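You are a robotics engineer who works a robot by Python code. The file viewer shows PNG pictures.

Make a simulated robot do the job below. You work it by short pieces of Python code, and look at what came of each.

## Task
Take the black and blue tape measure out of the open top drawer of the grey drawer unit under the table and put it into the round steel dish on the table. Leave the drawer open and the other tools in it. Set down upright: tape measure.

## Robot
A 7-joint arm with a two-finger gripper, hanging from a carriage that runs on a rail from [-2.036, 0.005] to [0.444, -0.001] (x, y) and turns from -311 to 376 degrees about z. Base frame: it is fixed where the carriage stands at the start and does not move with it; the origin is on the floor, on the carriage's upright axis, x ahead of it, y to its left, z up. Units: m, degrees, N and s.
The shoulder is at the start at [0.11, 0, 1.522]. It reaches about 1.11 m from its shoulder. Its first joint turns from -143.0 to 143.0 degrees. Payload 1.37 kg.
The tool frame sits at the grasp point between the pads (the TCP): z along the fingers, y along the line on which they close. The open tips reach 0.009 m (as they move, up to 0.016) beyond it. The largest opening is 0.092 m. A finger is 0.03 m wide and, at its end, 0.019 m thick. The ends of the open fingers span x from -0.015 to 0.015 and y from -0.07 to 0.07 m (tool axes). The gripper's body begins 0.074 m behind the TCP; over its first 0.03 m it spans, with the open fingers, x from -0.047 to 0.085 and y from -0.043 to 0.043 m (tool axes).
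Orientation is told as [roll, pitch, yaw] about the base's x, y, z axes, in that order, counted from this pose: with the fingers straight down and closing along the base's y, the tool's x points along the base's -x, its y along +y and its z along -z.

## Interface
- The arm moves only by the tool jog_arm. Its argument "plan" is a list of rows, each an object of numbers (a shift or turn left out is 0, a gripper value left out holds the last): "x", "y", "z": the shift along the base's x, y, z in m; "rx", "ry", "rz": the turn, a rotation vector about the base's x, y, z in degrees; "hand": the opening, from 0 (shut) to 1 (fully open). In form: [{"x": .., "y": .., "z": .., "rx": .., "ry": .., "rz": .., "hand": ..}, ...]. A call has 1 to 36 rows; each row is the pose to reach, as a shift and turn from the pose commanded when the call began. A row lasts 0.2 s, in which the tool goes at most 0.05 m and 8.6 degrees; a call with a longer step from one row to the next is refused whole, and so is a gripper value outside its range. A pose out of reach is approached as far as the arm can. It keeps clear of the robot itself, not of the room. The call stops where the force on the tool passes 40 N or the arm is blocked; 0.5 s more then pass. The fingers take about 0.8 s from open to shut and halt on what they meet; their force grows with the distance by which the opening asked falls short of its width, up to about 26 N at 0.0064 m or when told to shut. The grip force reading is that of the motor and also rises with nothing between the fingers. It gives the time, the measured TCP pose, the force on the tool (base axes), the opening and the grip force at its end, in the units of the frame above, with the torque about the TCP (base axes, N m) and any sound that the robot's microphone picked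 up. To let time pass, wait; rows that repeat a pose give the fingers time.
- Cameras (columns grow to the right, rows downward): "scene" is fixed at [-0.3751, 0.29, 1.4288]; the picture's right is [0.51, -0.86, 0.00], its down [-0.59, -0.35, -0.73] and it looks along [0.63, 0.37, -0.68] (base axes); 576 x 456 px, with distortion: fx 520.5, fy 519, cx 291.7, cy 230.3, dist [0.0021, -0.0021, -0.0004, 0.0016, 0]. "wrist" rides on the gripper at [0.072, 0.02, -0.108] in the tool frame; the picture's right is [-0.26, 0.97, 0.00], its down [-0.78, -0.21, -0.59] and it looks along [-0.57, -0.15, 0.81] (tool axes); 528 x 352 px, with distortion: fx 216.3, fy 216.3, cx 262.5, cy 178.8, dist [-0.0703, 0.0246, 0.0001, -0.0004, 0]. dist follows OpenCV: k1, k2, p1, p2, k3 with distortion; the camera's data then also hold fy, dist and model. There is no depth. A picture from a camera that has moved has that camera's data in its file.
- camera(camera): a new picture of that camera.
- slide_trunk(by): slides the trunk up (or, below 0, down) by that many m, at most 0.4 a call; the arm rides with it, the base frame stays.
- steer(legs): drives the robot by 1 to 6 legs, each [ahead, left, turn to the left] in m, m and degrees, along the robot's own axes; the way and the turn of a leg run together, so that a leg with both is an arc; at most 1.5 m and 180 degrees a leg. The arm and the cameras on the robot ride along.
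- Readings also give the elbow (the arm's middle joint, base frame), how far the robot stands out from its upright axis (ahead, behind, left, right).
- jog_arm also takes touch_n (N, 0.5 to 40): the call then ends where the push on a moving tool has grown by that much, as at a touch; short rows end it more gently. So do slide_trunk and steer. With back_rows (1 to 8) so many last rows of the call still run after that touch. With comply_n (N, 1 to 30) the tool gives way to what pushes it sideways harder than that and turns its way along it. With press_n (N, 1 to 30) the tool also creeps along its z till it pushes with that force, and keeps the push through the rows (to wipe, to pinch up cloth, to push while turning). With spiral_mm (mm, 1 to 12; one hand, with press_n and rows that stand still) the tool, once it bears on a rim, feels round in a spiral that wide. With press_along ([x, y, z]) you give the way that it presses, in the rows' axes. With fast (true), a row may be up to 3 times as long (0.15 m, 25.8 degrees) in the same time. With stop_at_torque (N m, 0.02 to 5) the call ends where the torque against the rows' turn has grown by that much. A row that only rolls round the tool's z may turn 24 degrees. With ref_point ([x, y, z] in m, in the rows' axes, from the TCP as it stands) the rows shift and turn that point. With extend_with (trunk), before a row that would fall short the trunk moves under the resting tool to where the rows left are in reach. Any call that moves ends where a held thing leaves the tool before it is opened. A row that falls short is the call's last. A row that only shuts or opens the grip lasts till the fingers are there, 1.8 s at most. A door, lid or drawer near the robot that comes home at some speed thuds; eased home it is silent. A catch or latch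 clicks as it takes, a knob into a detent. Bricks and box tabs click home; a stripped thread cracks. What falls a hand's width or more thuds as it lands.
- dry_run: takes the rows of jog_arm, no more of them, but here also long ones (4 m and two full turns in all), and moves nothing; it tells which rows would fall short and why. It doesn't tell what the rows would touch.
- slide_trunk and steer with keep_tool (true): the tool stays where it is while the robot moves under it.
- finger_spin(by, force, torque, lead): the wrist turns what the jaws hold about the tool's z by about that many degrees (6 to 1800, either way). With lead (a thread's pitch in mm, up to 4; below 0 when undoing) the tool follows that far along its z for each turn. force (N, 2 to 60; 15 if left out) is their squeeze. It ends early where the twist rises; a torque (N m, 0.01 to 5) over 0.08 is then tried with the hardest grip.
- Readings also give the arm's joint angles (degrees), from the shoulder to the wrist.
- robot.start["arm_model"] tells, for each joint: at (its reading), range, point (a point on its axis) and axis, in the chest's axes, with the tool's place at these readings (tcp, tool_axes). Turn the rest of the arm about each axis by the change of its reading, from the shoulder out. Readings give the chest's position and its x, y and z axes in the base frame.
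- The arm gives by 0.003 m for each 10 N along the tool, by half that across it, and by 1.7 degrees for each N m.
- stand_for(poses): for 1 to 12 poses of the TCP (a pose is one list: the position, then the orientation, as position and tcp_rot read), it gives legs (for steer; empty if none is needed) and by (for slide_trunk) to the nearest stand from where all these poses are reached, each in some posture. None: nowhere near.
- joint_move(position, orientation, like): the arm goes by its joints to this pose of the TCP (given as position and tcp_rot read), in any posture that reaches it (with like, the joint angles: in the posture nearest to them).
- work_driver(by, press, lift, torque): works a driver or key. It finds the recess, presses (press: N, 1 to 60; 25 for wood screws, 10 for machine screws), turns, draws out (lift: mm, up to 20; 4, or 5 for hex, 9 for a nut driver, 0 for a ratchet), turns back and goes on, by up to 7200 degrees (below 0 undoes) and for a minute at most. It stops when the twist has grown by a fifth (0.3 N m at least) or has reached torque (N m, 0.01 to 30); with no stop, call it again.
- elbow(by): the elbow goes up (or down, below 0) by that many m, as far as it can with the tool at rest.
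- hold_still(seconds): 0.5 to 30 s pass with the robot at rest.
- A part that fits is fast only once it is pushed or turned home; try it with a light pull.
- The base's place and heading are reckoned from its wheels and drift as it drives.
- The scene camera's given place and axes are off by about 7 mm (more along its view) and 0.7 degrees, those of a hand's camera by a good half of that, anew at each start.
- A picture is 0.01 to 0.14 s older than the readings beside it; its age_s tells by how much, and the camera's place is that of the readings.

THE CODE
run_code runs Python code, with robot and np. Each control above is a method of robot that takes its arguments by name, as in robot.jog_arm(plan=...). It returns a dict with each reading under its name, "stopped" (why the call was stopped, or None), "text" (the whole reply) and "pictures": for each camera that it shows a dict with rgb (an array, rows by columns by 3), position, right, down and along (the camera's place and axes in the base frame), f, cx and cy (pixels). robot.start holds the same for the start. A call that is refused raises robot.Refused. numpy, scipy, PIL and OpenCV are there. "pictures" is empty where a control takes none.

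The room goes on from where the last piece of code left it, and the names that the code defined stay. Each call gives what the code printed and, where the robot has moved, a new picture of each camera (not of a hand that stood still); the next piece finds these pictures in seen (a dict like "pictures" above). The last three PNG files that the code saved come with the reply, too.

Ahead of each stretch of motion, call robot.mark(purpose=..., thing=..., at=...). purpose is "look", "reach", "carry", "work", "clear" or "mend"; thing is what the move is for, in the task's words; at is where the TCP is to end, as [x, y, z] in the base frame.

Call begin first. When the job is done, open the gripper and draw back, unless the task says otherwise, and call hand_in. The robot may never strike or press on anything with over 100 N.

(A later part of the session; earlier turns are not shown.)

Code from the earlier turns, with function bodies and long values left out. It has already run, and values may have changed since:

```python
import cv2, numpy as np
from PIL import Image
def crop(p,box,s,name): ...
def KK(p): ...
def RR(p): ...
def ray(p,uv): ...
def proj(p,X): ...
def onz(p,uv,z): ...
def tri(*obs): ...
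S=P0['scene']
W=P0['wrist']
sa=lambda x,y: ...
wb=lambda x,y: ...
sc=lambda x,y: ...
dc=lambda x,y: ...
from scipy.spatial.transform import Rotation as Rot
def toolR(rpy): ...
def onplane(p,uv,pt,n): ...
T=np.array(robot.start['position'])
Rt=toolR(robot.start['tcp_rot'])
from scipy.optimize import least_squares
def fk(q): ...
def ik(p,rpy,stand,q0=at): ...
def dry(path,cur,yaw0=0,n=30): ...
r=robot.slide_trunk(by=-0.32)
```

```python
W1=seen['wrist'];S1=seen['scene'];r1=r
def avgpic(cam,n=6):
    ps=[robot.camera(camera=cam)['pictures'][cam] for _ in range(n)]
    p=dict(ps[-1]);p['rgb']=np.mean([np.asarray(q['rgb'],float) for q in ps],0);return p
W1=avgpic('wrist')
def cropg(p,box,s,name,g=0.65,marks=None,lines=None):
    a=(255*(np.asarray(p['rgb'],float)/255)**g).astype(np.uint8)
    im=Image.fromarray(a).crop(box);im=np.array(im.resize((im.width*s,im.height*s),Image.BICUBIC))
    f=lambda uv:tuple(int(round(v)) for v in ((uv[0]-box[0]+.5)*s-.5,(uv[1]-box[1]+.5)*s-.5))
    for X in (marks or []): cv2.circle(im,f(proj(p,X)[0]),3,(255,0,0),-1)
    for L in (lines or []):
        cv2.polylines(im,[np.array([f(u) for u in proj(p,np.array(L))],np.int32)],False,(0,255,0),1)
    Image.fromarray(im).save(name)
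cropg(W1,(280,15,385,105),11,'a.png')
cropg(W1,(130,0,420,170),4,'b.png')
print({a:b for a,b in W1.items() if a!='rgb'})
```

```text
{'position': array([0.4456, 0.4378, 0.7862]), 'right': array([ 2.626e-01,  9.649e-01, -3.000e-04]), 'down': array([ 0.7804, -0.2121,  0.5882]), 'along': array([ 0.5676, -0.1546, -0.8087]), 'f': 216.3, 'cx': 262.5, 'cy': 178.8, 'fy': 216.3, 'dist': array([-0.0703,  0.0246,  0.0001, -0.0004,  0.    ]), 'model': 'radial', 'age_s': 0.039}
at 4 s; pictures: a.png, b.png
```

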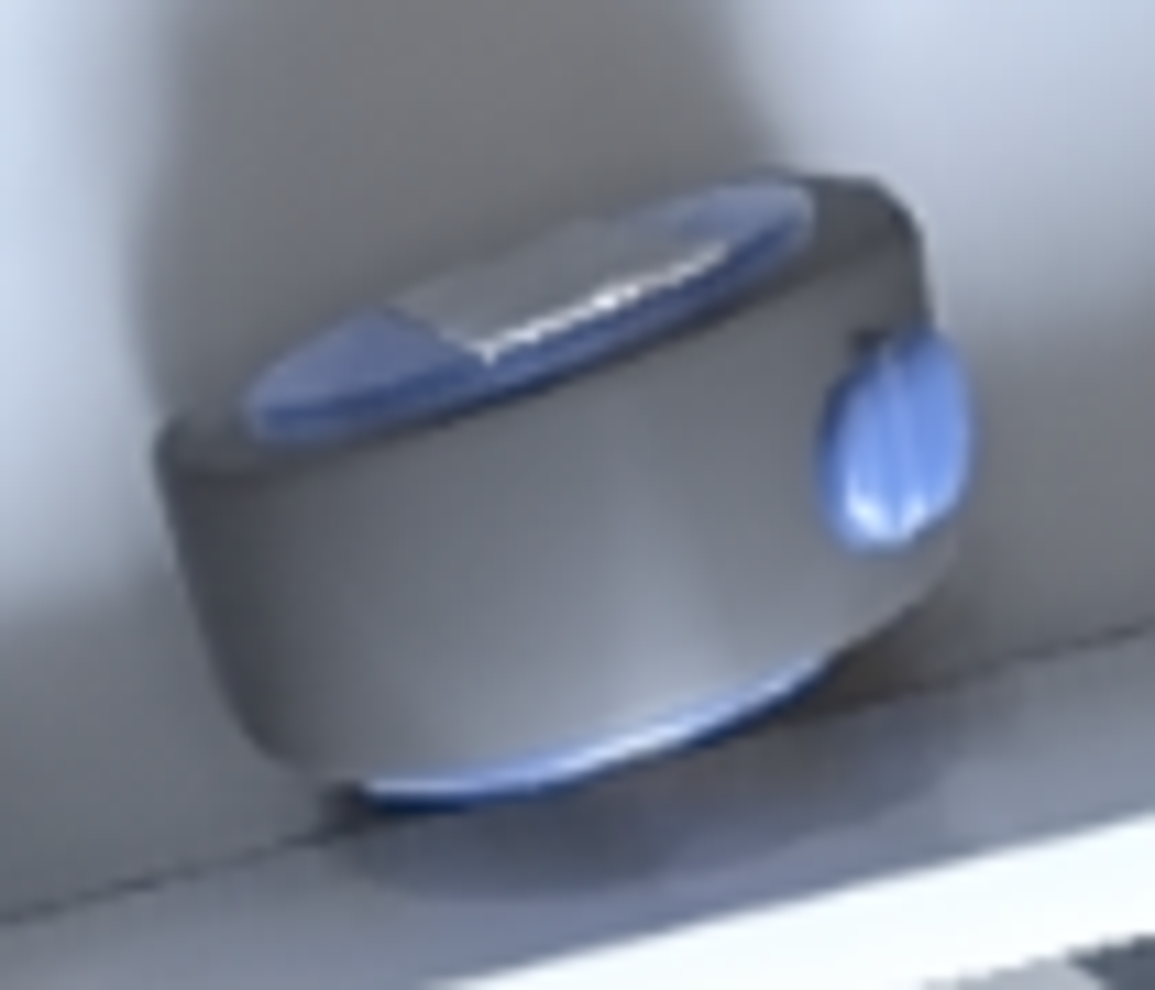

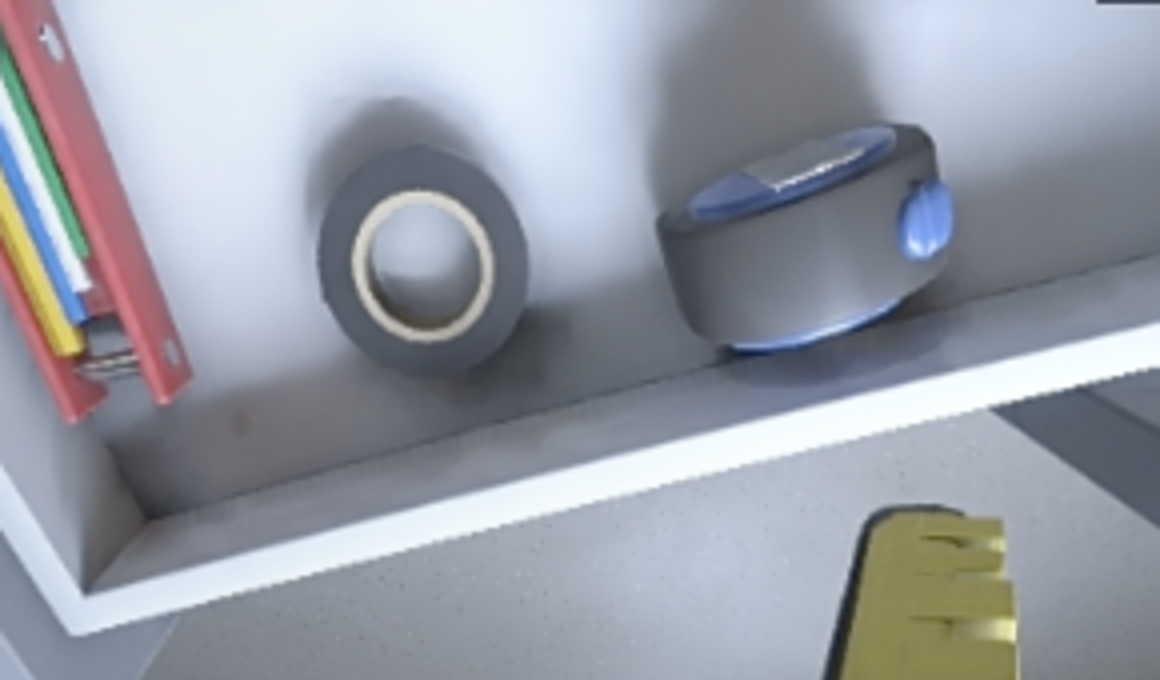

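```python
w1a=lambda x,y:(280+(x+.5)/11-.5,15+(y+.5)/11-.5)
w1b=lambda x,y:(130+(x+.5)/4-.5,(y+.5)/4-.5)
w0a=lambda x,y:(270+(x+.5)/18-.5,15+(y+.5)/18-.5)
for n,a,b,c in [('button',sa(374,242),w0a(650,420),w1a(895,440)),('roll',sa(607,431),wb(396,228),w1b(423,266)),('inner corner',sa(945,410),wb(175,437),w1b(83,595)),('outer corner',sa(975,403),wb(170,467),w1b(76,637)),('floor corner',sa(895,497),wb(200,411),w1b(147,520))]:
    print(n,tri((W,b),(W1,c)),tri((S,a),(W1,c)))
for z in (0.45,0.46):
  print('foot',[onz(W1,w1b(*q),z).round(4) for q in [(147,520),(600,396),(1150,255)]])
for z in (0.515,0.52):
  print('top',[onz(W1,w1b(*q),z).round(4) for q in [(83,595),(600,458),(1150,323)]])
def tape_lines(c,yaw,L,Wd,H,z0):
    Rz=Rot.from_euler('z',yaw,degrees=True).as_matrix();out=[]
    prof=[(-L/2,0)]+[(-L/2*np.cos(a),H-L/2+L/2*np.sin(a)) for a in np.linspace(0,np.pi,20)]+[(L/2,0),(-L/2,0)]
    for s in (-1,1): out.append([np.array([c[0],c[1],z0])+Rz@np.array([s*Wd/2,y,z]) for y,z in prof])
    for y,z in [(-L/2,H-L/2),(0,H),(L/2,H-L/2)]: out.append([np.array([c[0],c[1],z0])+Rz@np.array([s*Wd/2,y,z]) for s in (-1,1)])
    return out
Ls=tape_lines((0.496,0.498),5,0.071,0.034,0.069,0.456)
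cropg(W1,(280,15,385,105),11,'a.png',lines=Ls)
cropg(S,(376,245,430,295),18,'b.png',lines=Ls)
cropg(W,(270,15,325,65),18,'c.png',lines=Ls)
```

```text
button (array([0.4907, 0.5192, 0.5628]), [0.0013, 0.0013]) (array([0.494 , 0.523 , 0.5314]), [0.008, 0.008])
roll (array([0.4788, 0.3906, 0.4696]), [0.0008, 0.0008]) (array([0.4794, 0.3895, 0.479 ]), [0.0031, 0.0031])
inner corner (array([0.5333, 0.2612, 0.5378]), [0.0006, 0.0006]) (array([0.5371, 0.2528, 0.5204]), [0.0037, 0.0037])
outer corner (array([0.5448, 0.2544, 0.5434]), [0.0002, 0.0002]) (array([0.5504, 0.2416, 0.5198]), [0.0049, 0.0049])
floor corner (array([0.5329, 0.2616, 0.4788]), [0.0002, 0.0002]) (array([0.5347, 0.2557, 0.4588]), [0.0059, 0.0059])
foot [array([0.5412, 0.2451, 0.45  ]), array([0.5425, 0.4385, 0.45  ]), array([0.5427, 0.6403, 0.45  ])]
foot [array([0.5384, 0.2508, 0.46  ]), array([0.5396, 0.4384, 0.46  ]), array([0.5399, 0.6343, 0.46  ])]
top [array([0.5419, 0.2453, 0.515 ]), array([0.5429, 0.434 , 0.515 ]), array([0.5436, 0.6036, 0.515 ])]
top [array([0.5401, 0.2489, 0.52  ]), array([0.5411, 0.4341, 0.52  ]), array([0.5418, 0.6006, 0.52  ])]
at 4 s; pictures: a.png, b.png, c.png
```

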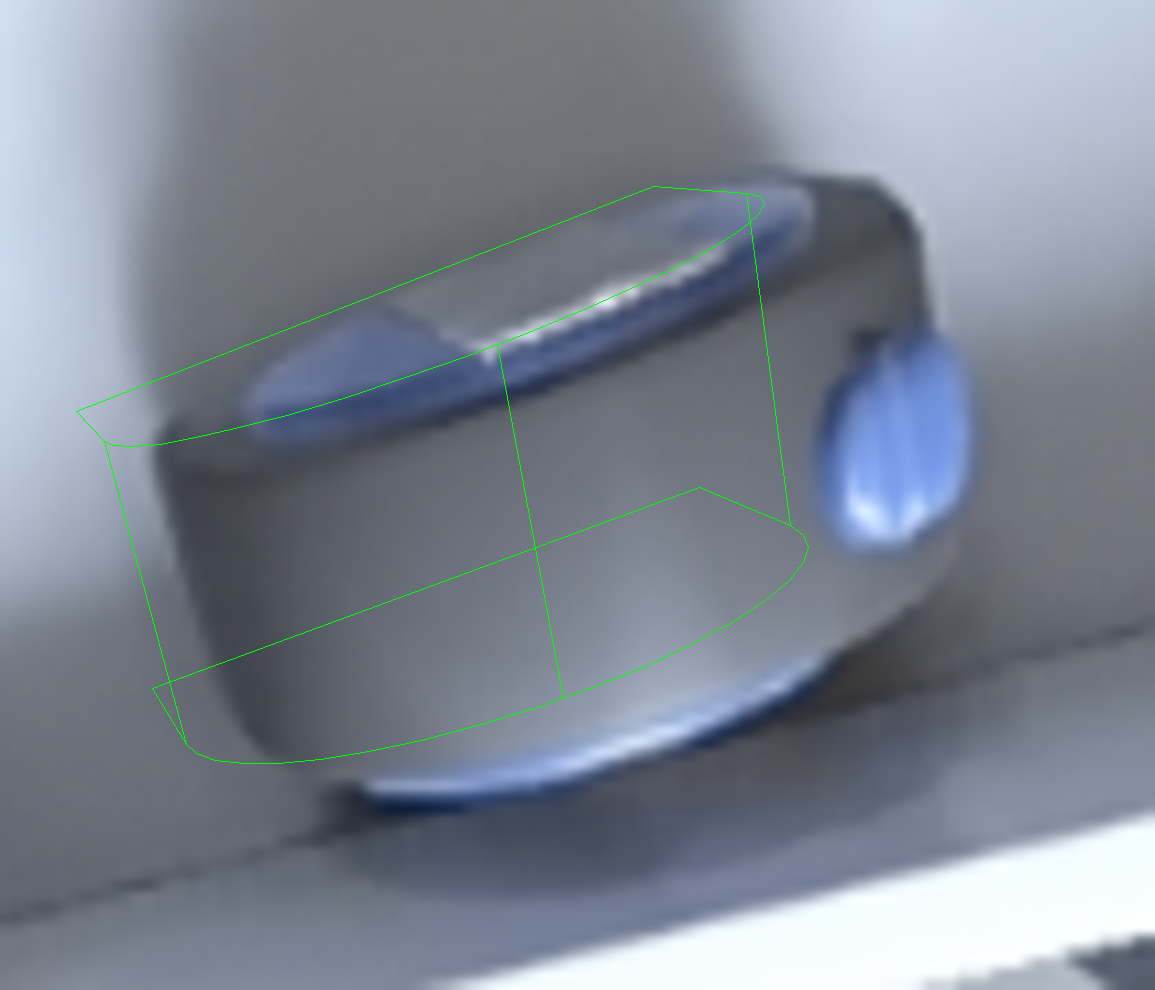

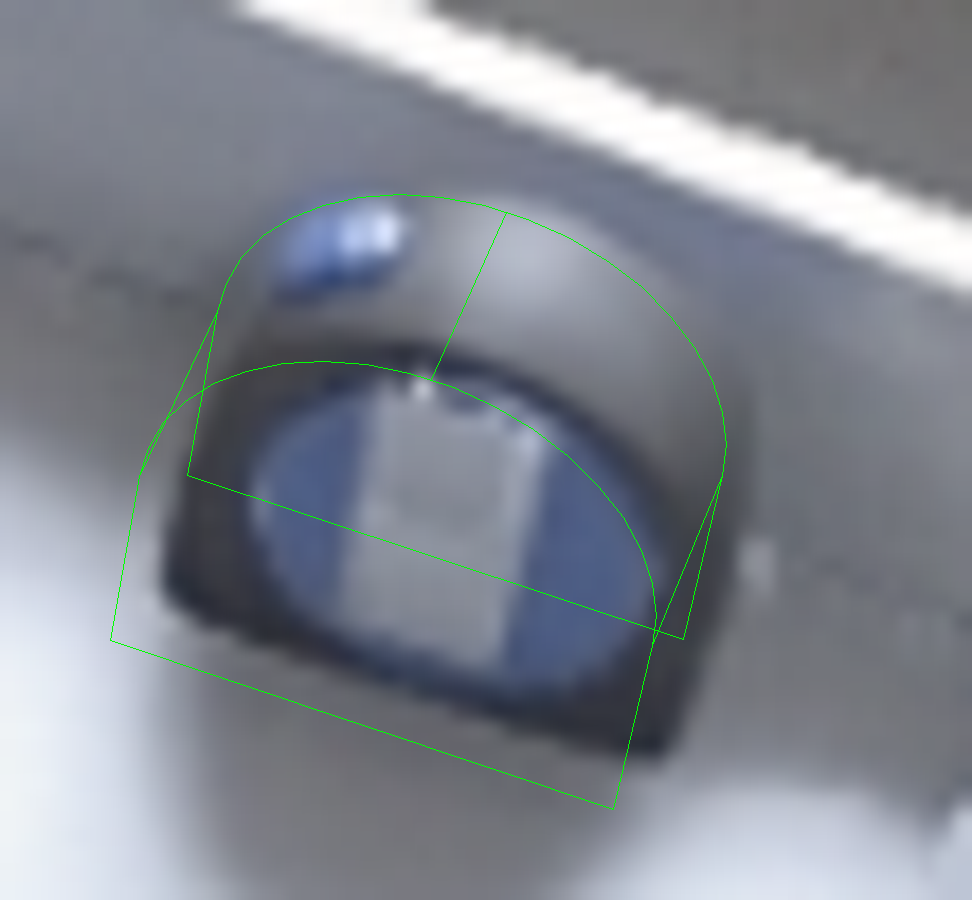

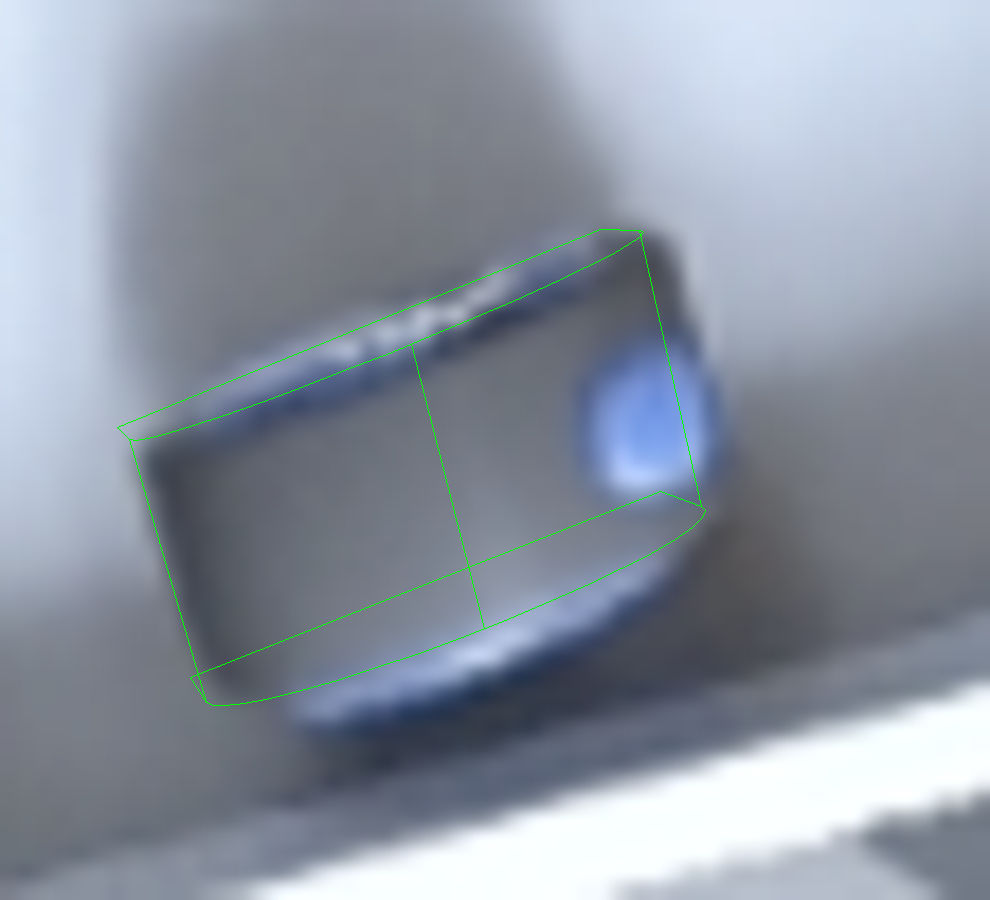

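```python
cropg(S,(445,60,555,120),10,'a.png');cropg(S1,(410,190,500,255),12,'b.png')
def corr(p,e):
    q=dict(p);R=RR(p);Rn=Rot.from_rotvec(e[3:6]).as_matrix()@R
    q['position']=np.array(p['position'])+R.T@e[:3];q['right'],q['down'],q['along']=Rn;return q
OBS={
'button':[('s',S,sc(340,245)),('w',W,w0a(650,420)),('w',W1,w1a(895,440))],
'roll':[('s',S,sa(607,431)),('w',W,wb(396,228)),('w',W1,w1b(423,266))],
'ic':[('s',S,sa(945,410)),('w',W,wb(175,437)),('w',W1,w1b(83,595))],
'oc':[('s',S,sa(975,403)),('w',W,wb(170,467)),('w',W1,w1b(76,637))],
'fc':[('w',W,wb(200,411)),('w',W1,w1b(147,520))],
'clip':[('s',S,sc(470,400)),('w',W,w0a(425,322)),('w',W1,w1a(605,300))],
'fo':[('s',S,sa(1052,337)),('w',W,wb(143,552))],
'fi':[('s',S,sa(1015,322)),('w',W,wb(175,543))],
'red1':[('s',S,sa(810,483)),('w',W,wb(230,312)),('w',W1,w1b(165,400))],
'red2':[('s',S,sa(877,515)),('w',W,wb(172,325)),('w',W1,w1b(74,418))],
'tc':[('s',S,(280+880/7-.5,120+162/7-.5)),('w',W,(360+126/6-.5,870/6-.5))],
'ph1':[('s',S,(280+524/7-.5,120+396/7-.5)),('w',W,(360+362/6-.5,97/6-.5))],
}
def bundle(OBS,extra=None):
    names=list(OBS);X0=np.array([tri(*[(p,uv) for _,p,uv in OBS[n]])[0] for n in names])
    def f(v):
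        E={'s':v[:6],'w':v[6:12]};X=v[12:].reshape(-1,3);res=[v[:3]/[.005,.005,.008],v[3:6]/np.radians(.5),v[6:9]/.003,v[9:12]/np.radians(.3)]
        for n,x in zip(names,X):
            for k,p,uv in OBS[n]: res.append((proj(corr(p,E[k]),x)[0]-uv)/0.5)
        if extra: res.append(extra(E,dict(zip(names,X))))
        return np.concatenate(res)
    s=least_squares(f,np.r_[np.zeros(12),X0.ravel()],loss='soft_l1',x_scale=0.01)
    print('cost',s.cost,'scene',s.x[:3].round(4),np.degrees(s.x[3:6]).round(2),'wrist',s.x[6:9].round(4),np.degrees(s.x[9:12]).round(2))
    for n,x in zip(names,s.x[12:].reshape(-1,3)): print(n,x.round(4))
    return s.x[:6],s.x[6:12]
es,ew=bundle(OBS)
```

```text
cost 5.775111583356404 scene [-0.0021 -0.0026 -0.0026] [-0.71  0.32  0.29] wrist [-0.0007 -0.0003  0.0009] [-0.33 -0.46 -0.3 ]
button [0.4912 0.5261 0.5508]
roll [0.4745 0.3991 0.5082]
ic [0.5301 0.2697 0.5442]
oc [0.5428 0.2593 0.5438]
fc [0.5294 0.2701 0.4864]
clip [0.4741 0.5018 0.5507]
fo [0.5724 0.2398 0.5703]
fi [0.5728 0.2564 0.5703]
red1 [0.4877 0.31   0.5127]
red2 [0.4846 0.2795 0.5128]
tc [0.6834 0.6066 0.7402]
ph1 [0.4884 0.6489 0.7483]
at 4 s; pictures: a.png, b.png
```

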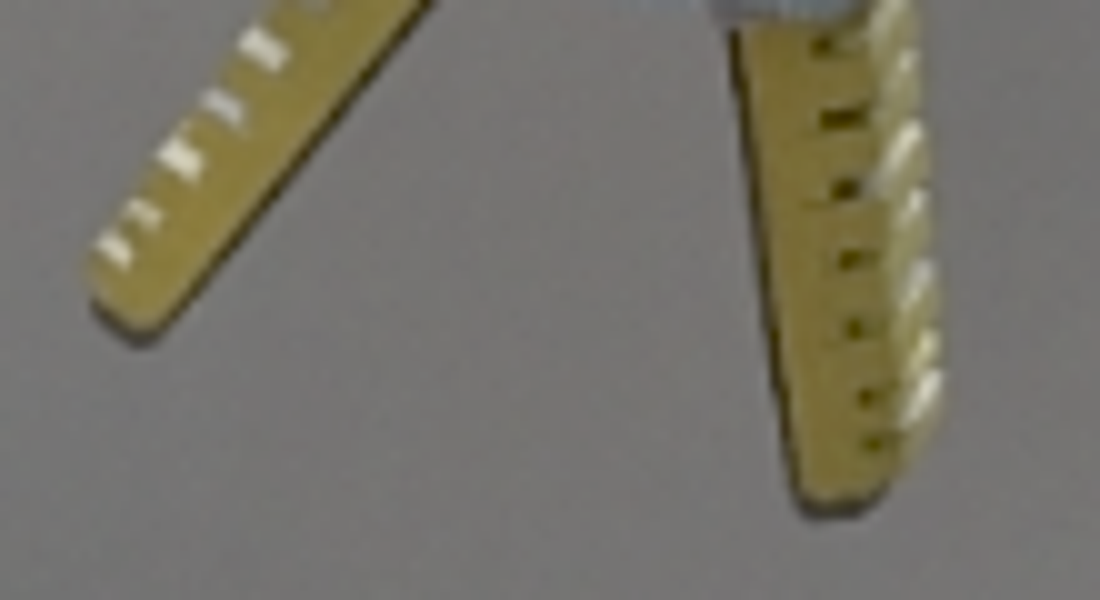

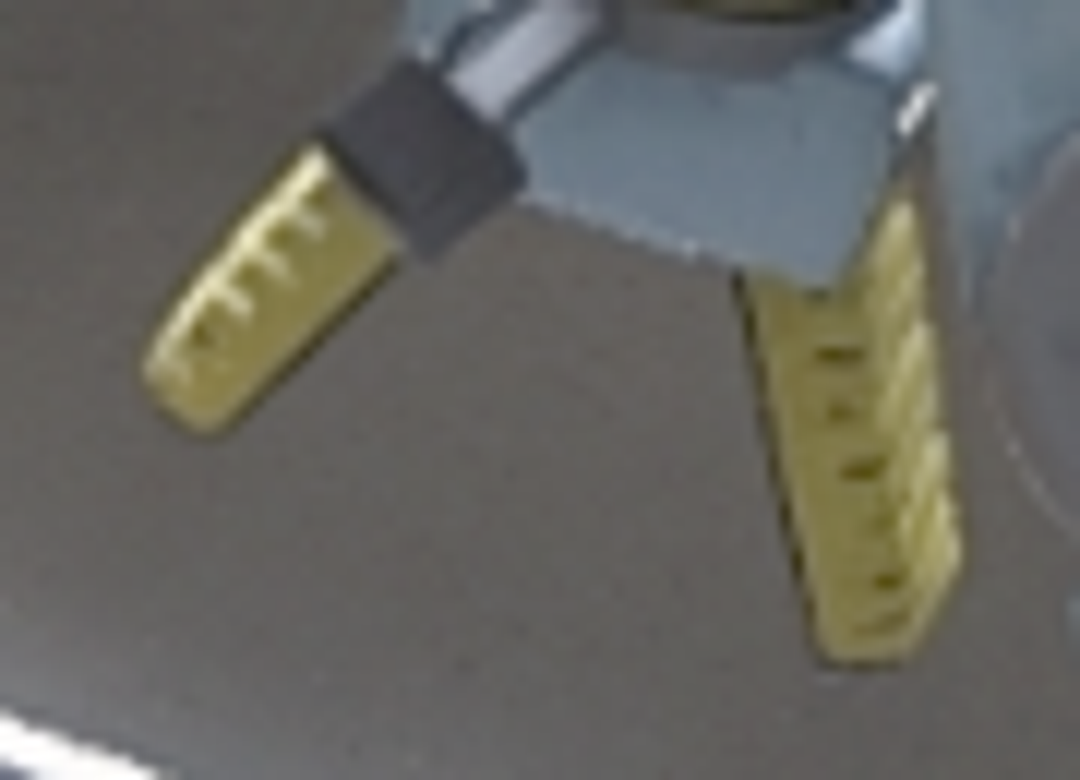

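```python
T1=np.array(r1['position']);Rt1=toolR(r1['tcp_rot'])
px=lambda x0,y0,s:(lambda x,y:(x0+(x+.5)/s-.5,y0+(y+.5)/s-.5))
fa=px(445,60,10);fb=px(410,190,12);fw=px(110,110,4)
tips=[('s',S,T,Rt,1,fa(145,337)),('s',S,T,Rt,-1,fa(808,502)),('s',S1,T1,Rt1,1,fb(207,434)),('s',S1,T1,Rt1,-1,fb(823,660)),('w',W,T,Rt,-1,fw(256,254)),('w',W,T,Rt,1,fw(958,73))]
def extra(E,X):
    res=[(proj(corr(p,E[k]),t+R@np.array([0.015,sg*0.0527,0.0005]))[0]-uv)/(1.0 if k=='s' else 3) for k,p,t,R,sg,uv in tips]
    res.append([(X['ic'][2]-X['oc'][2])/.001,(X['ic'][0]-X['fc'][0])/.001,(X['ic'][1]-X['fc'][1])/.001])
    return np.concatenate(res)
es,ew=bundle(OBS,extra)
for k,p,t,R,sg,uv in tips: print((proj(corr(p,{'s':es,'w':ew}[k]),t+R@np.array([0.015,sg*0.0527,0.0005]))[0]-uv).round(1))
Ls=tape_lines((0.494,0.503),5,0.069,0.033,0.069,0.486)
cropg(corr(W1,ew),(280,15,385,105),11,'a.png',lines=Ls)
cropg(corr(S,es),(376,245,430,295),18,'b.png',lines=Ls)
```

```text
cost 15.949313306932458 scene [-0.0017 -0.0188 -0.0031] [-0.14  0.34  0.22] wrist [-0.0003  0.0021 -0.0019] [-0.33 -0.5  -0.29]
button [0.4915 0.5265 0.5549]
roll [0.4748 0.3997 0.5128]
ic [0.5304 0.2706 0.5484]
oc [0.543  0.2603 0.5484]
fc [0.5301 0.2705 0.4896]
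clip [0.4744 0.5021 0.5552]
fo [0.5726 0.2408 0.5749]
fi [0.5731 0.2574 0.5749]
red1 [0.4881 0.3109 0.5172]
red2 [0.4851 0.2804 0.5173]
tc [0.6844 0.6077 0.7429]
ph1 [0.4886 0.6489 0.7532]
[ 2.6 -0.6]
[-2.2 -1.5]
[2.  0.2]
[-1.1 -1.3]
[ 0.  -3.6]
[-2.3 -0.8]
at 4 s; pictures: a.png, b.png
```

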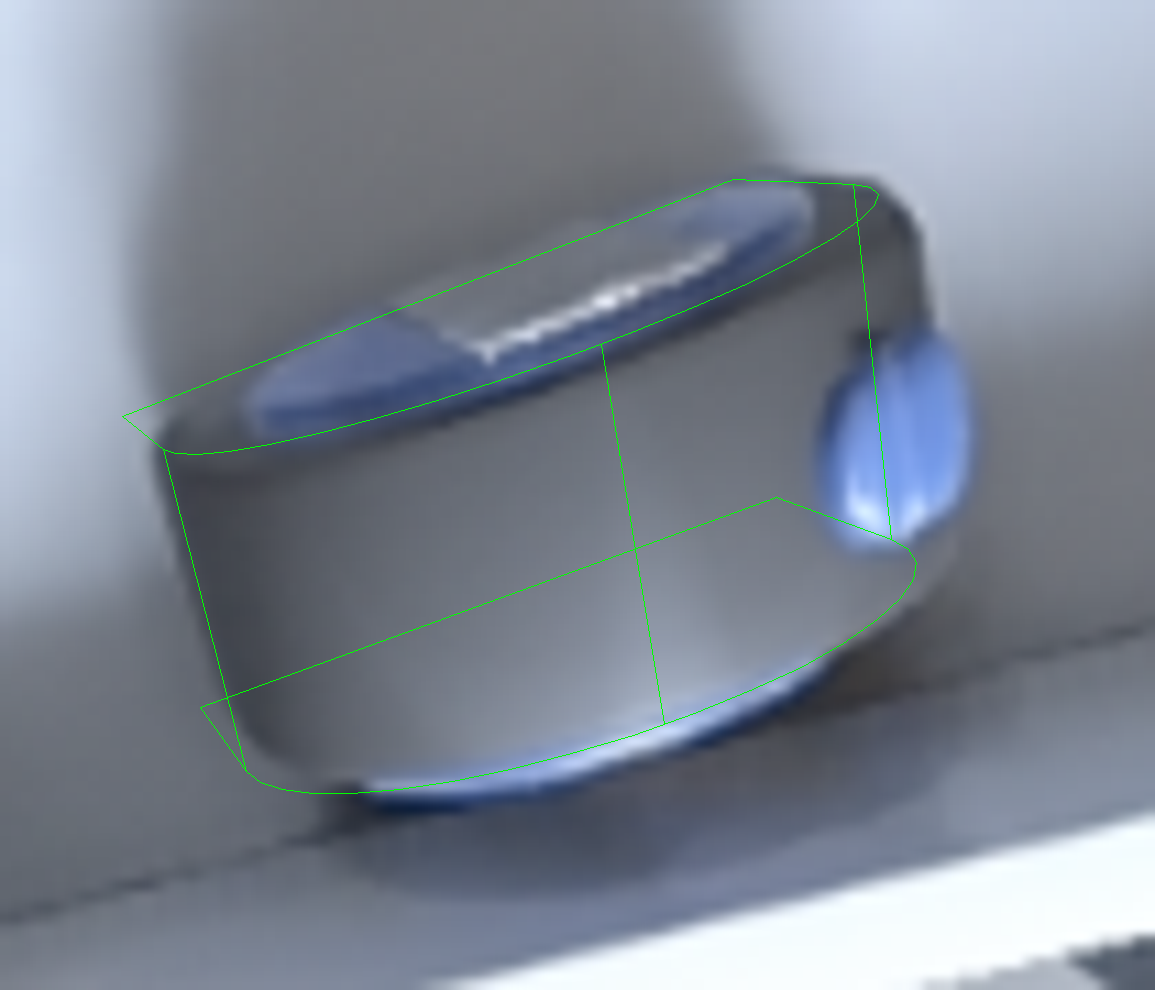

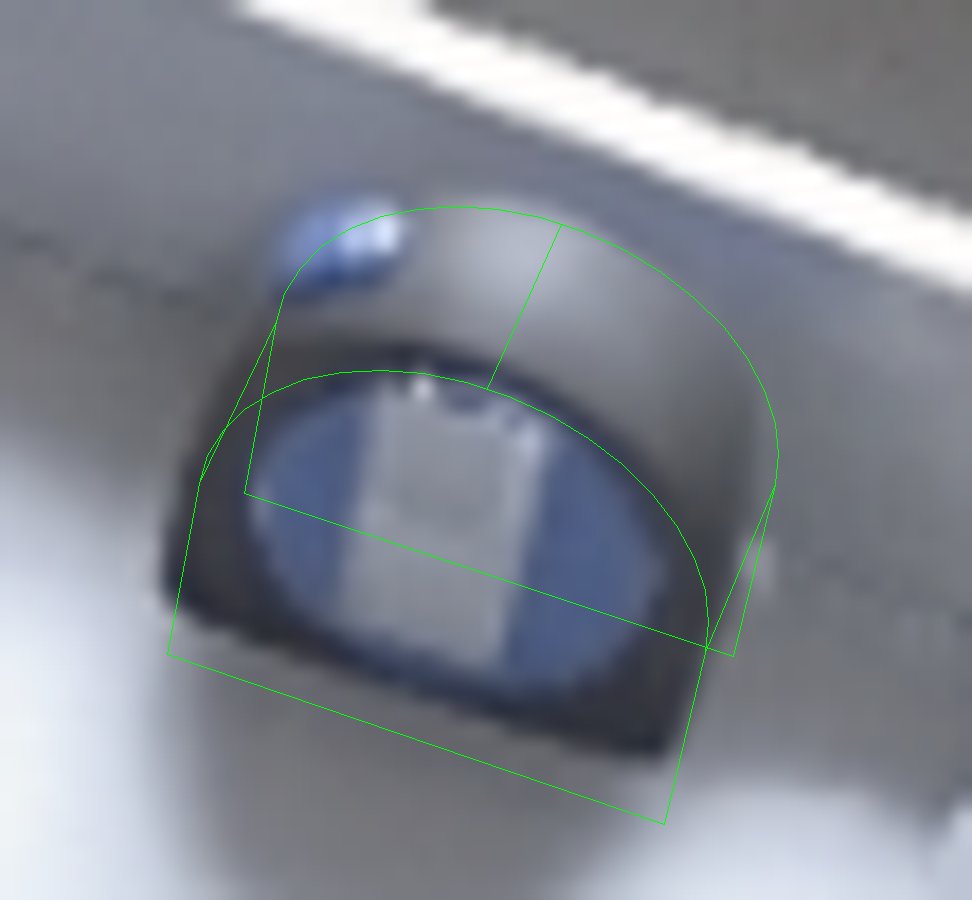

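```python
last=r1
def rows(way,rpy=None,n=8,hand=None,h0=None,hold=0,hspan=(0,1)):
    cur=np.array(last['position']);Rc=toolR(last['tcp_rot'])
    rv=np.zeros(3) if rpy is None else np.degrees(Rot.from_matrix(toolR(rpy)@Rc.T).as_rotvec())
    P=np.array([cur]+[np.array(w,float) for w in way]);L=np.r_[0,np.cumsum(np.linalg.norm(np.diff(P,axis=0),axis=1))]
    out=[]
    for i in range(1,n+1):
        u=i/n;s=0.35*u+0.65*(3*u*u-2*u**3)
        p=np.array([np.interp(s*L[-1],L,P[:,k]) for k in range(3)])-cur
        d=dict(x=p[0],y=p[1],z=p[2],rx=rv[0]*s,ry=rv[1]*s,rz=rv[2]*s)
        if hand is not None: d['hand']=hand if h0 is None else h0+(hand-h0)*np.clip((u-hspan[0])/(hspan[1]-hspan[0]),0,1)
        out.append({k:float(v) for k,v in d.items()})
    return out+[out[-1]]*hold
def go(plan,**kw):
    global last
    last=robot.jog_arm(plan=plan,**kw);print(last['text']);return last
ori=[8,0,5];zd=toolR(ori)[:,2];C=np.array([0.4945,0.5045,0.523])
hov=C-0.07*zd
pl=rows([hov],ori,n=7);print(robot.dry_run(plan=pl)['text'])
robot.mark(purpose="reach",thing="black and blue tape measure",at=hov.round(3).tolist())
r2=go(pl)
W2=avgpic('wrist');S2=avgpic('scene')
Ls=tape_lines((0.4945,0.5045),5,0.070,0.033,0.068,0.49)
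cropg(corr(W2,ew),(130,30,400,230),4,'a.png',lines=Ls)
cropg(corr(S2,es),(350,200,460,310),9,'b.png')
```

```text
every row is in reach
time: 6.2
position: [0.4951, 0.4932, 0.5905]
tcp_rot: [7.7, 0.3, 5.0]
force: [0.1, 0.2, 0.3]
wrist_torque: [-0.01, 0.03, 0.0]
gripper_width: 0.0916
grip_force: 0.0
joint angles: [-9.7, 13.8, -29.3, 11.9, -35.0, -32.7, 42.0]
elbow: [0.3431, 0.2939, 0.847]
joints allow a turn about the tool's z of: [130.0, -230.0]
trunk travel left (down, up): [-0.034, 0.547]
robot x, y, heading: [-0.0016, 0.0023, -0.1]
stands out: [0.567, 0.14, 0.566, 0.1]
chest position: [-0.0003, -0.0005, 1.1169]
chest axes: [[1.0, 0.0, 0.0], [0.0, 1.0, 0.0001], [0.0, -0.0001, 1.0]]
at 6 s; pictures: scene, wrist, a.png, b.png
```

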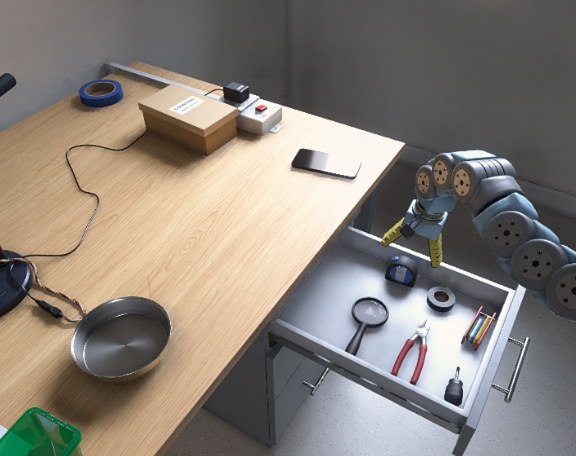

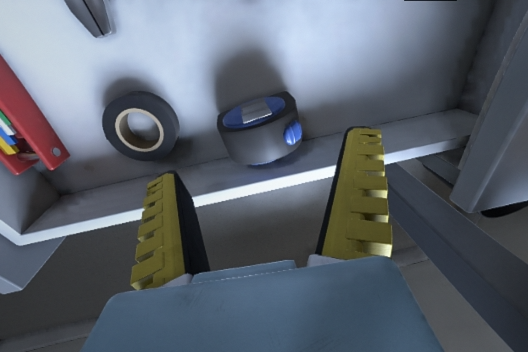

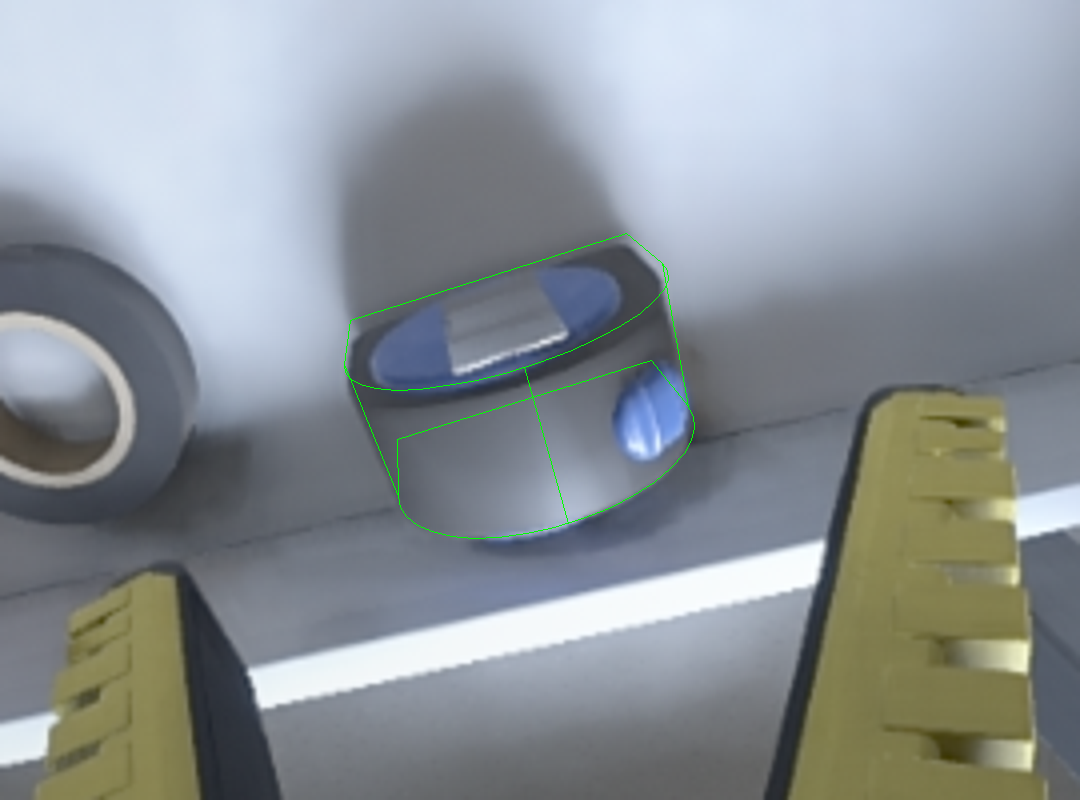

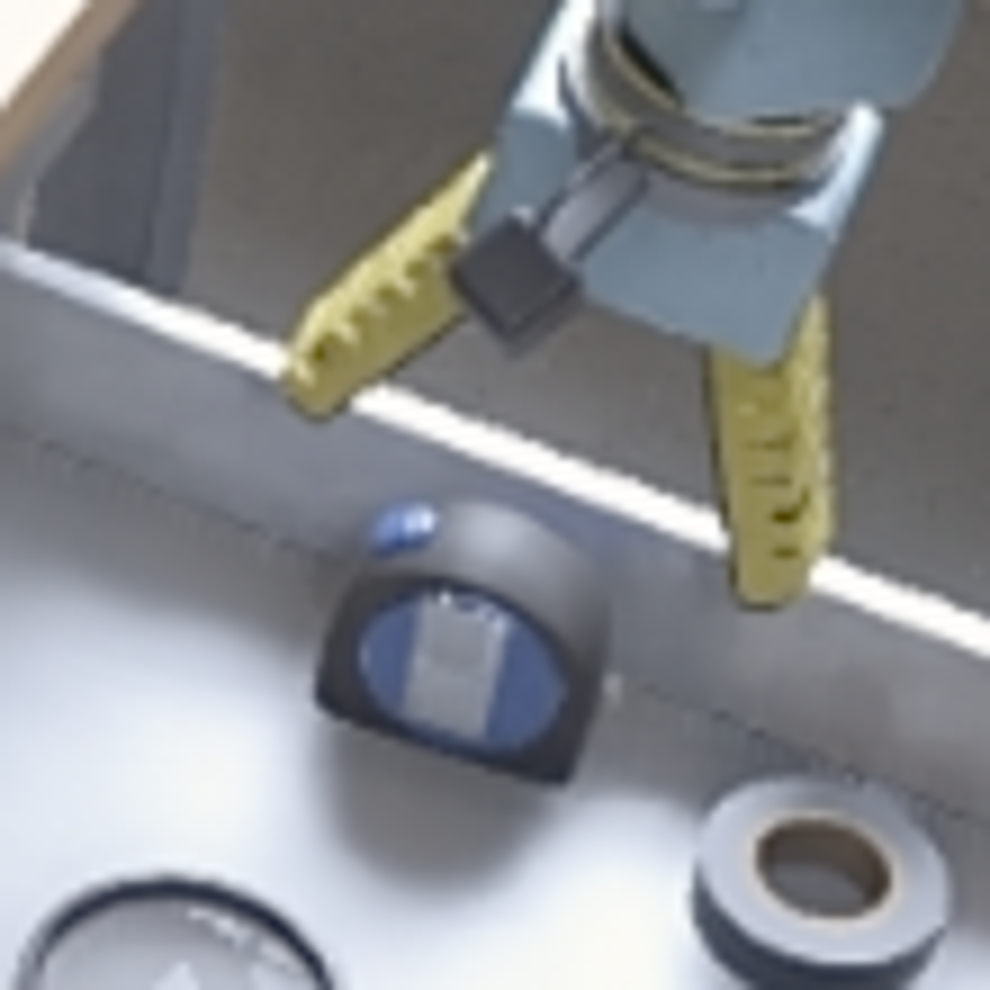

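```python
G=np.array([0.4945,0.5052,0.519])
robot.mark(purpose="reach",thing="black and blue tape measure",at=G.tolist())
r3=go(rows([G],ori,n=7),touch_n=6)
W3=avgpic('wrist');S3=avgpic('scene')
cropg(corr(W3,ew),(110,70,410,290),4,'a.png',lines=Ls)
cropg(corr(S3,es),(350,200,460,310),9,'b.png')
```

```text
time: 9.5
position: [0.495, 0.5069, 0.5191]
tcp_rot: [8.3, 0.0, 5.0]
force: [1.4, 0.1, 0.1]
wrist_torque: [0.01, -0.03, 0.01]
gripper_width: 0.0916
grip_force: 0.0
joint angles: [-11.9, 16.1, -24.4, 6.9, -24.7, -27.0, 48.3]
elbow: [0.3729, 0.2893, 0.8248]
joints allow a turn about the tool's z of: [120.0, -230.0]
trunk travel left (down, up): [-0.034, 0.547]
robot x, y, heading: [-0.0016, 0.0023, -0.1]
stands out: [0.564, 0.14, 0.578, 0.1]
chest position: [-0.0002, -0.0005, 1.1168]
chest axes: [[1.0, 0.0, 0.0001], [0.0, 1.0, 0.0001], [-0.0001, -0.0001, 1.0]]
at 10 s; pictures: scene, wrist, a.png, b.png
```

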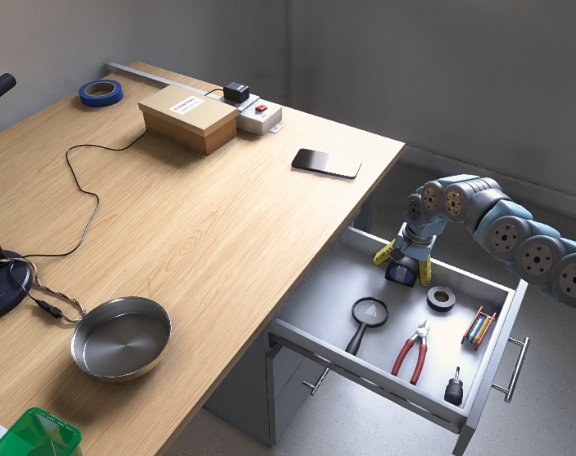

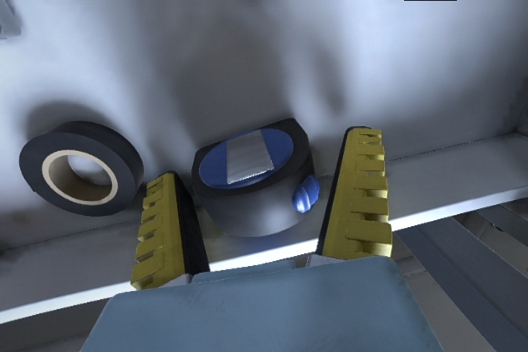

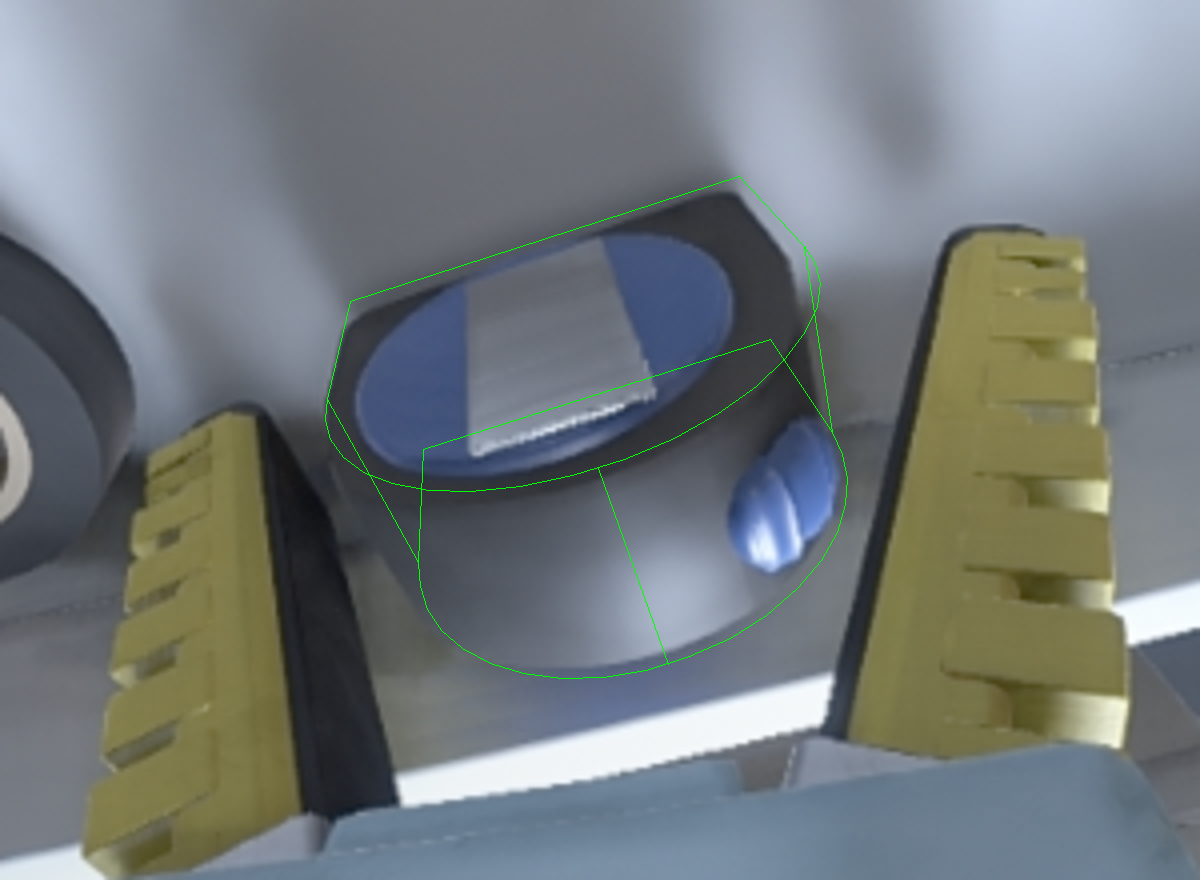

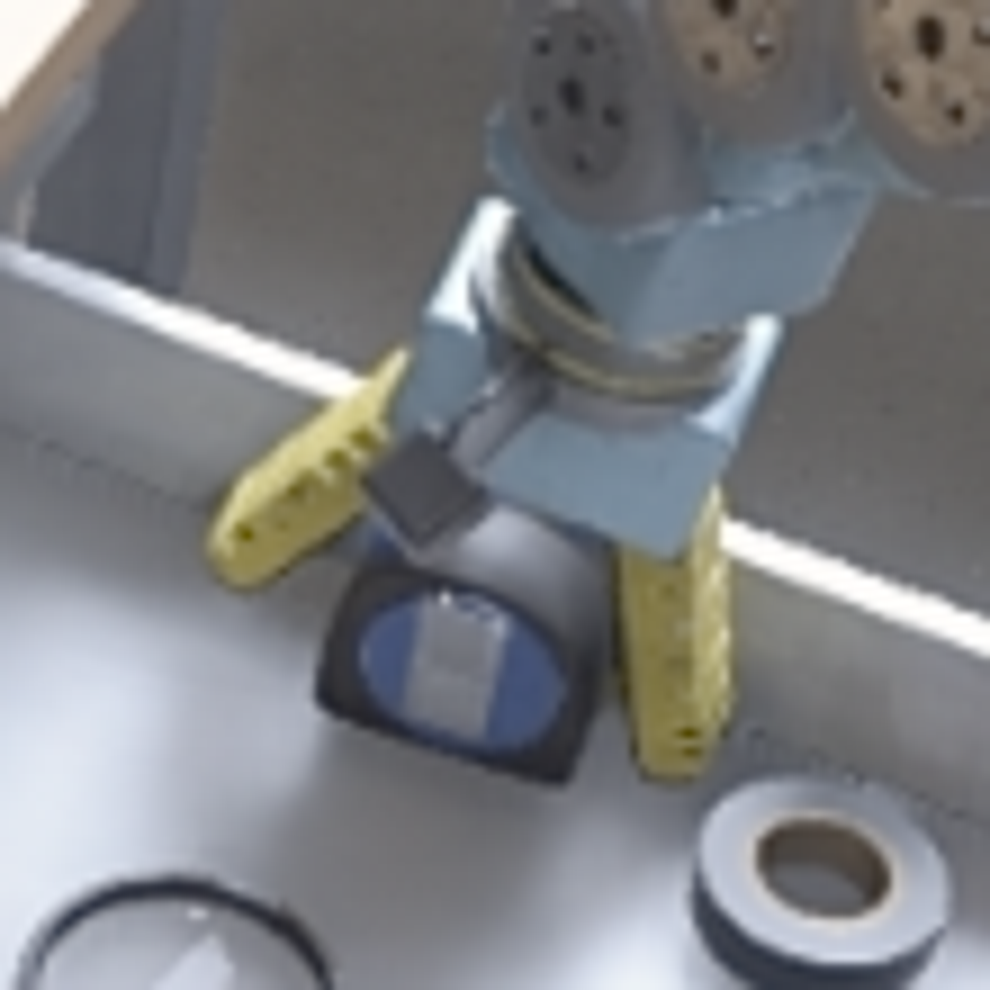

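```python
robot.mark(purpose="reach",thing="black and blue tape measure",at=[0.495,0.5045,0.519])
r4=go([dict(y=-0.002,hand=0.85),dict(y=-0.002,hand=0.72),dict(y=-0.002,hand=0.6),dict(y=-0.002,hand=0.0)])
W4=avgpic('wrist')
cropg(corr(W4,ew),(110,70,410,290),4,'a.png',lines=Ls)
```

```text
time: 10.8
position: [0.4946, 0.5044, 0.5195]
tcp_rot: [8.2, -0.3, 5.0]
force: [-0.7, -1.1, 1.1]
mean force: [-0.2, -0.38, 1.01]
wrist_torque: [-0.11, 0.08, -0.01]
gripper_width: 0.07
grip_force: 24.6
joint angles: [-11.6, 15.7, -24.7, 7.2, -25.9, -27.3, 47.8]
elbow: [0.3687, 0.2879, 0.8267]
joints allow a turn about the tool's z of: [120.0, -230.0]
trunk travel left (down, up): [-0.034, 0.547]
robot x, y, heading: [-0.0016, 0.0023, -0.1]
stands out: [0.563, 0.14, 0.56, 0.1]
chest position: [-0.0003, -0.0006, 1.1169]
chest axes: [[1.0, 0.0, 0.0], [0.0, 1.0, 0.0], [0.0, 0.0, 1.0]]
at 11 s; pictures: scene, wrist, a.png
```

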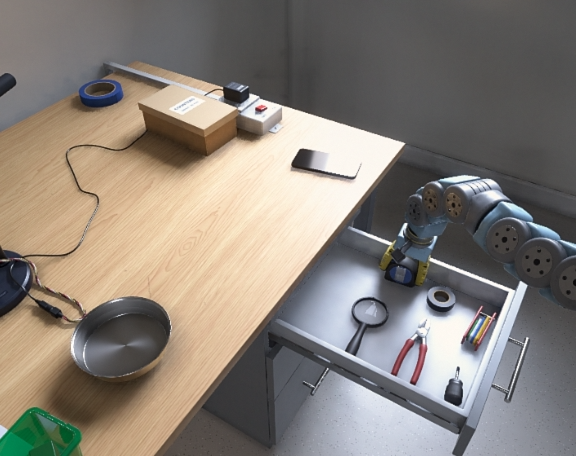

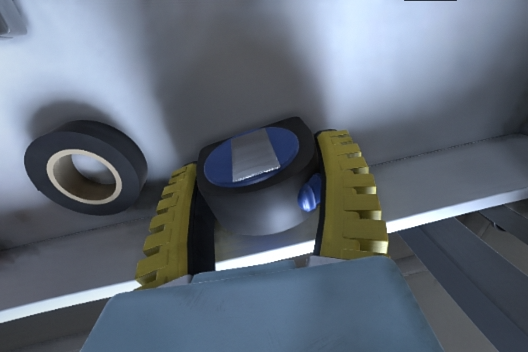

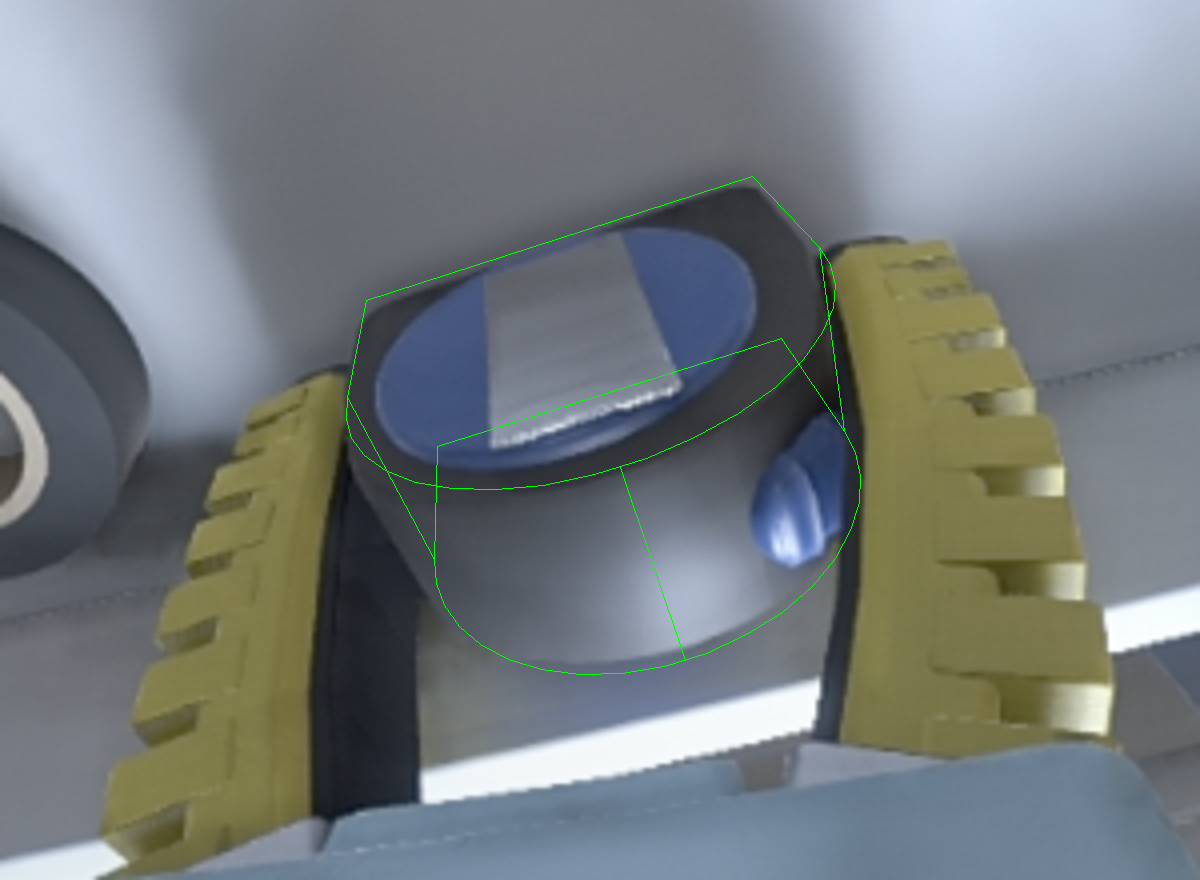

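```python
tgt=[0.492,0.502,0.68]
pl=rows([tgt],None,n=9);t=robot.dry_run(plan=pl)['text'];print(t)
if 'every row' in t:
    robot.mark(purpose="carry",thing="black and blue tape measure",at=tgt)
    r5=go(pl)
W5=avgpic('wrist')
cropg(corr(W5,ew),(110,70,410,290),4,'a.png')
Sc=corr(S,es)
print('dish',onz(Sc,dc(515,452),0.743))
for z in (0.77,0.78,0.79):
    Pn=np.array([onz(Sc,dc(*q),z) for q in [(188,450),(550,157),(790,345),(430,642),(290,257),(700,190),(700,535),(250,595)]])
    s=least_squares(lambda v:np.hypot(Pn[:,0]-v[0],Pn[:,1]-v[1])-v[2],[-.1,.75,.08]);print(z,s.x.round(4))
print('lamp base',onz(Sc,(20,285),0.75).round(2),'dark thing',[onz(Sc,(12,80),z).round(2) for z in (0.9,1.0,1.1,1.2)])
print('box',onz(Sc,(207,155),0.742).round(2),'green',onz(Sc,(80,432),0.79).round(2))
```

```text
every row is in reach
time: 13.1
position: [0.4931, 0.5008, 0.6794]
tcp_rot: [8.3, -0.2, 4.8]
force: [-0.5, -1.1, -2.3]
wrist_torque: [-0.02, 0.0, -0.02]
gripper_width: 0.07
grip_force: 25.4
joint angles: [-14.2, 14.8, -30.8, 15.5, -38.0, -37.3, 39.9]
elbow: [0.3306, 0.3093, 0.8914]
joints allow a turn about the tool's z of: [130.0, -210.0]
trunk travel left (down, up): [-0.034, 0.547]
robot x, y, heading: [-0.0016, 0.0023, -0.1]
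stands out: [0.564, 0.14, 0.558, 0.1]
chest position: [-0.0005, -0.0009, 1.1171]
chest axes: [[1.0, 0.0, -0.0001], [0.0, 1.0, -0.0002], [0.0001, 0.0002, 1.0]]
dish [-0.08956731  0.77347125  0.743     ]
0.77 [-0.0875  0.7751  0.077 ]
0.78 [-0.0916  0.768   0.0758]
0.79 [-0.0957  0.7609  0.0747]
lamp base [-0.1   1.02  0.75] dark thing [array([0.24, 1.39, 0.9 ]), array([0.13, 1.19, 1.  ]), array([0.02, 0.99, 1.1 ]), array([-0.1 ,  0.79,  1.2 ])]
box [0.4  0.99 0.74] green [-0.24  0.7   0.79]
at 13 s; pictures: scene, wrist, a.png
```

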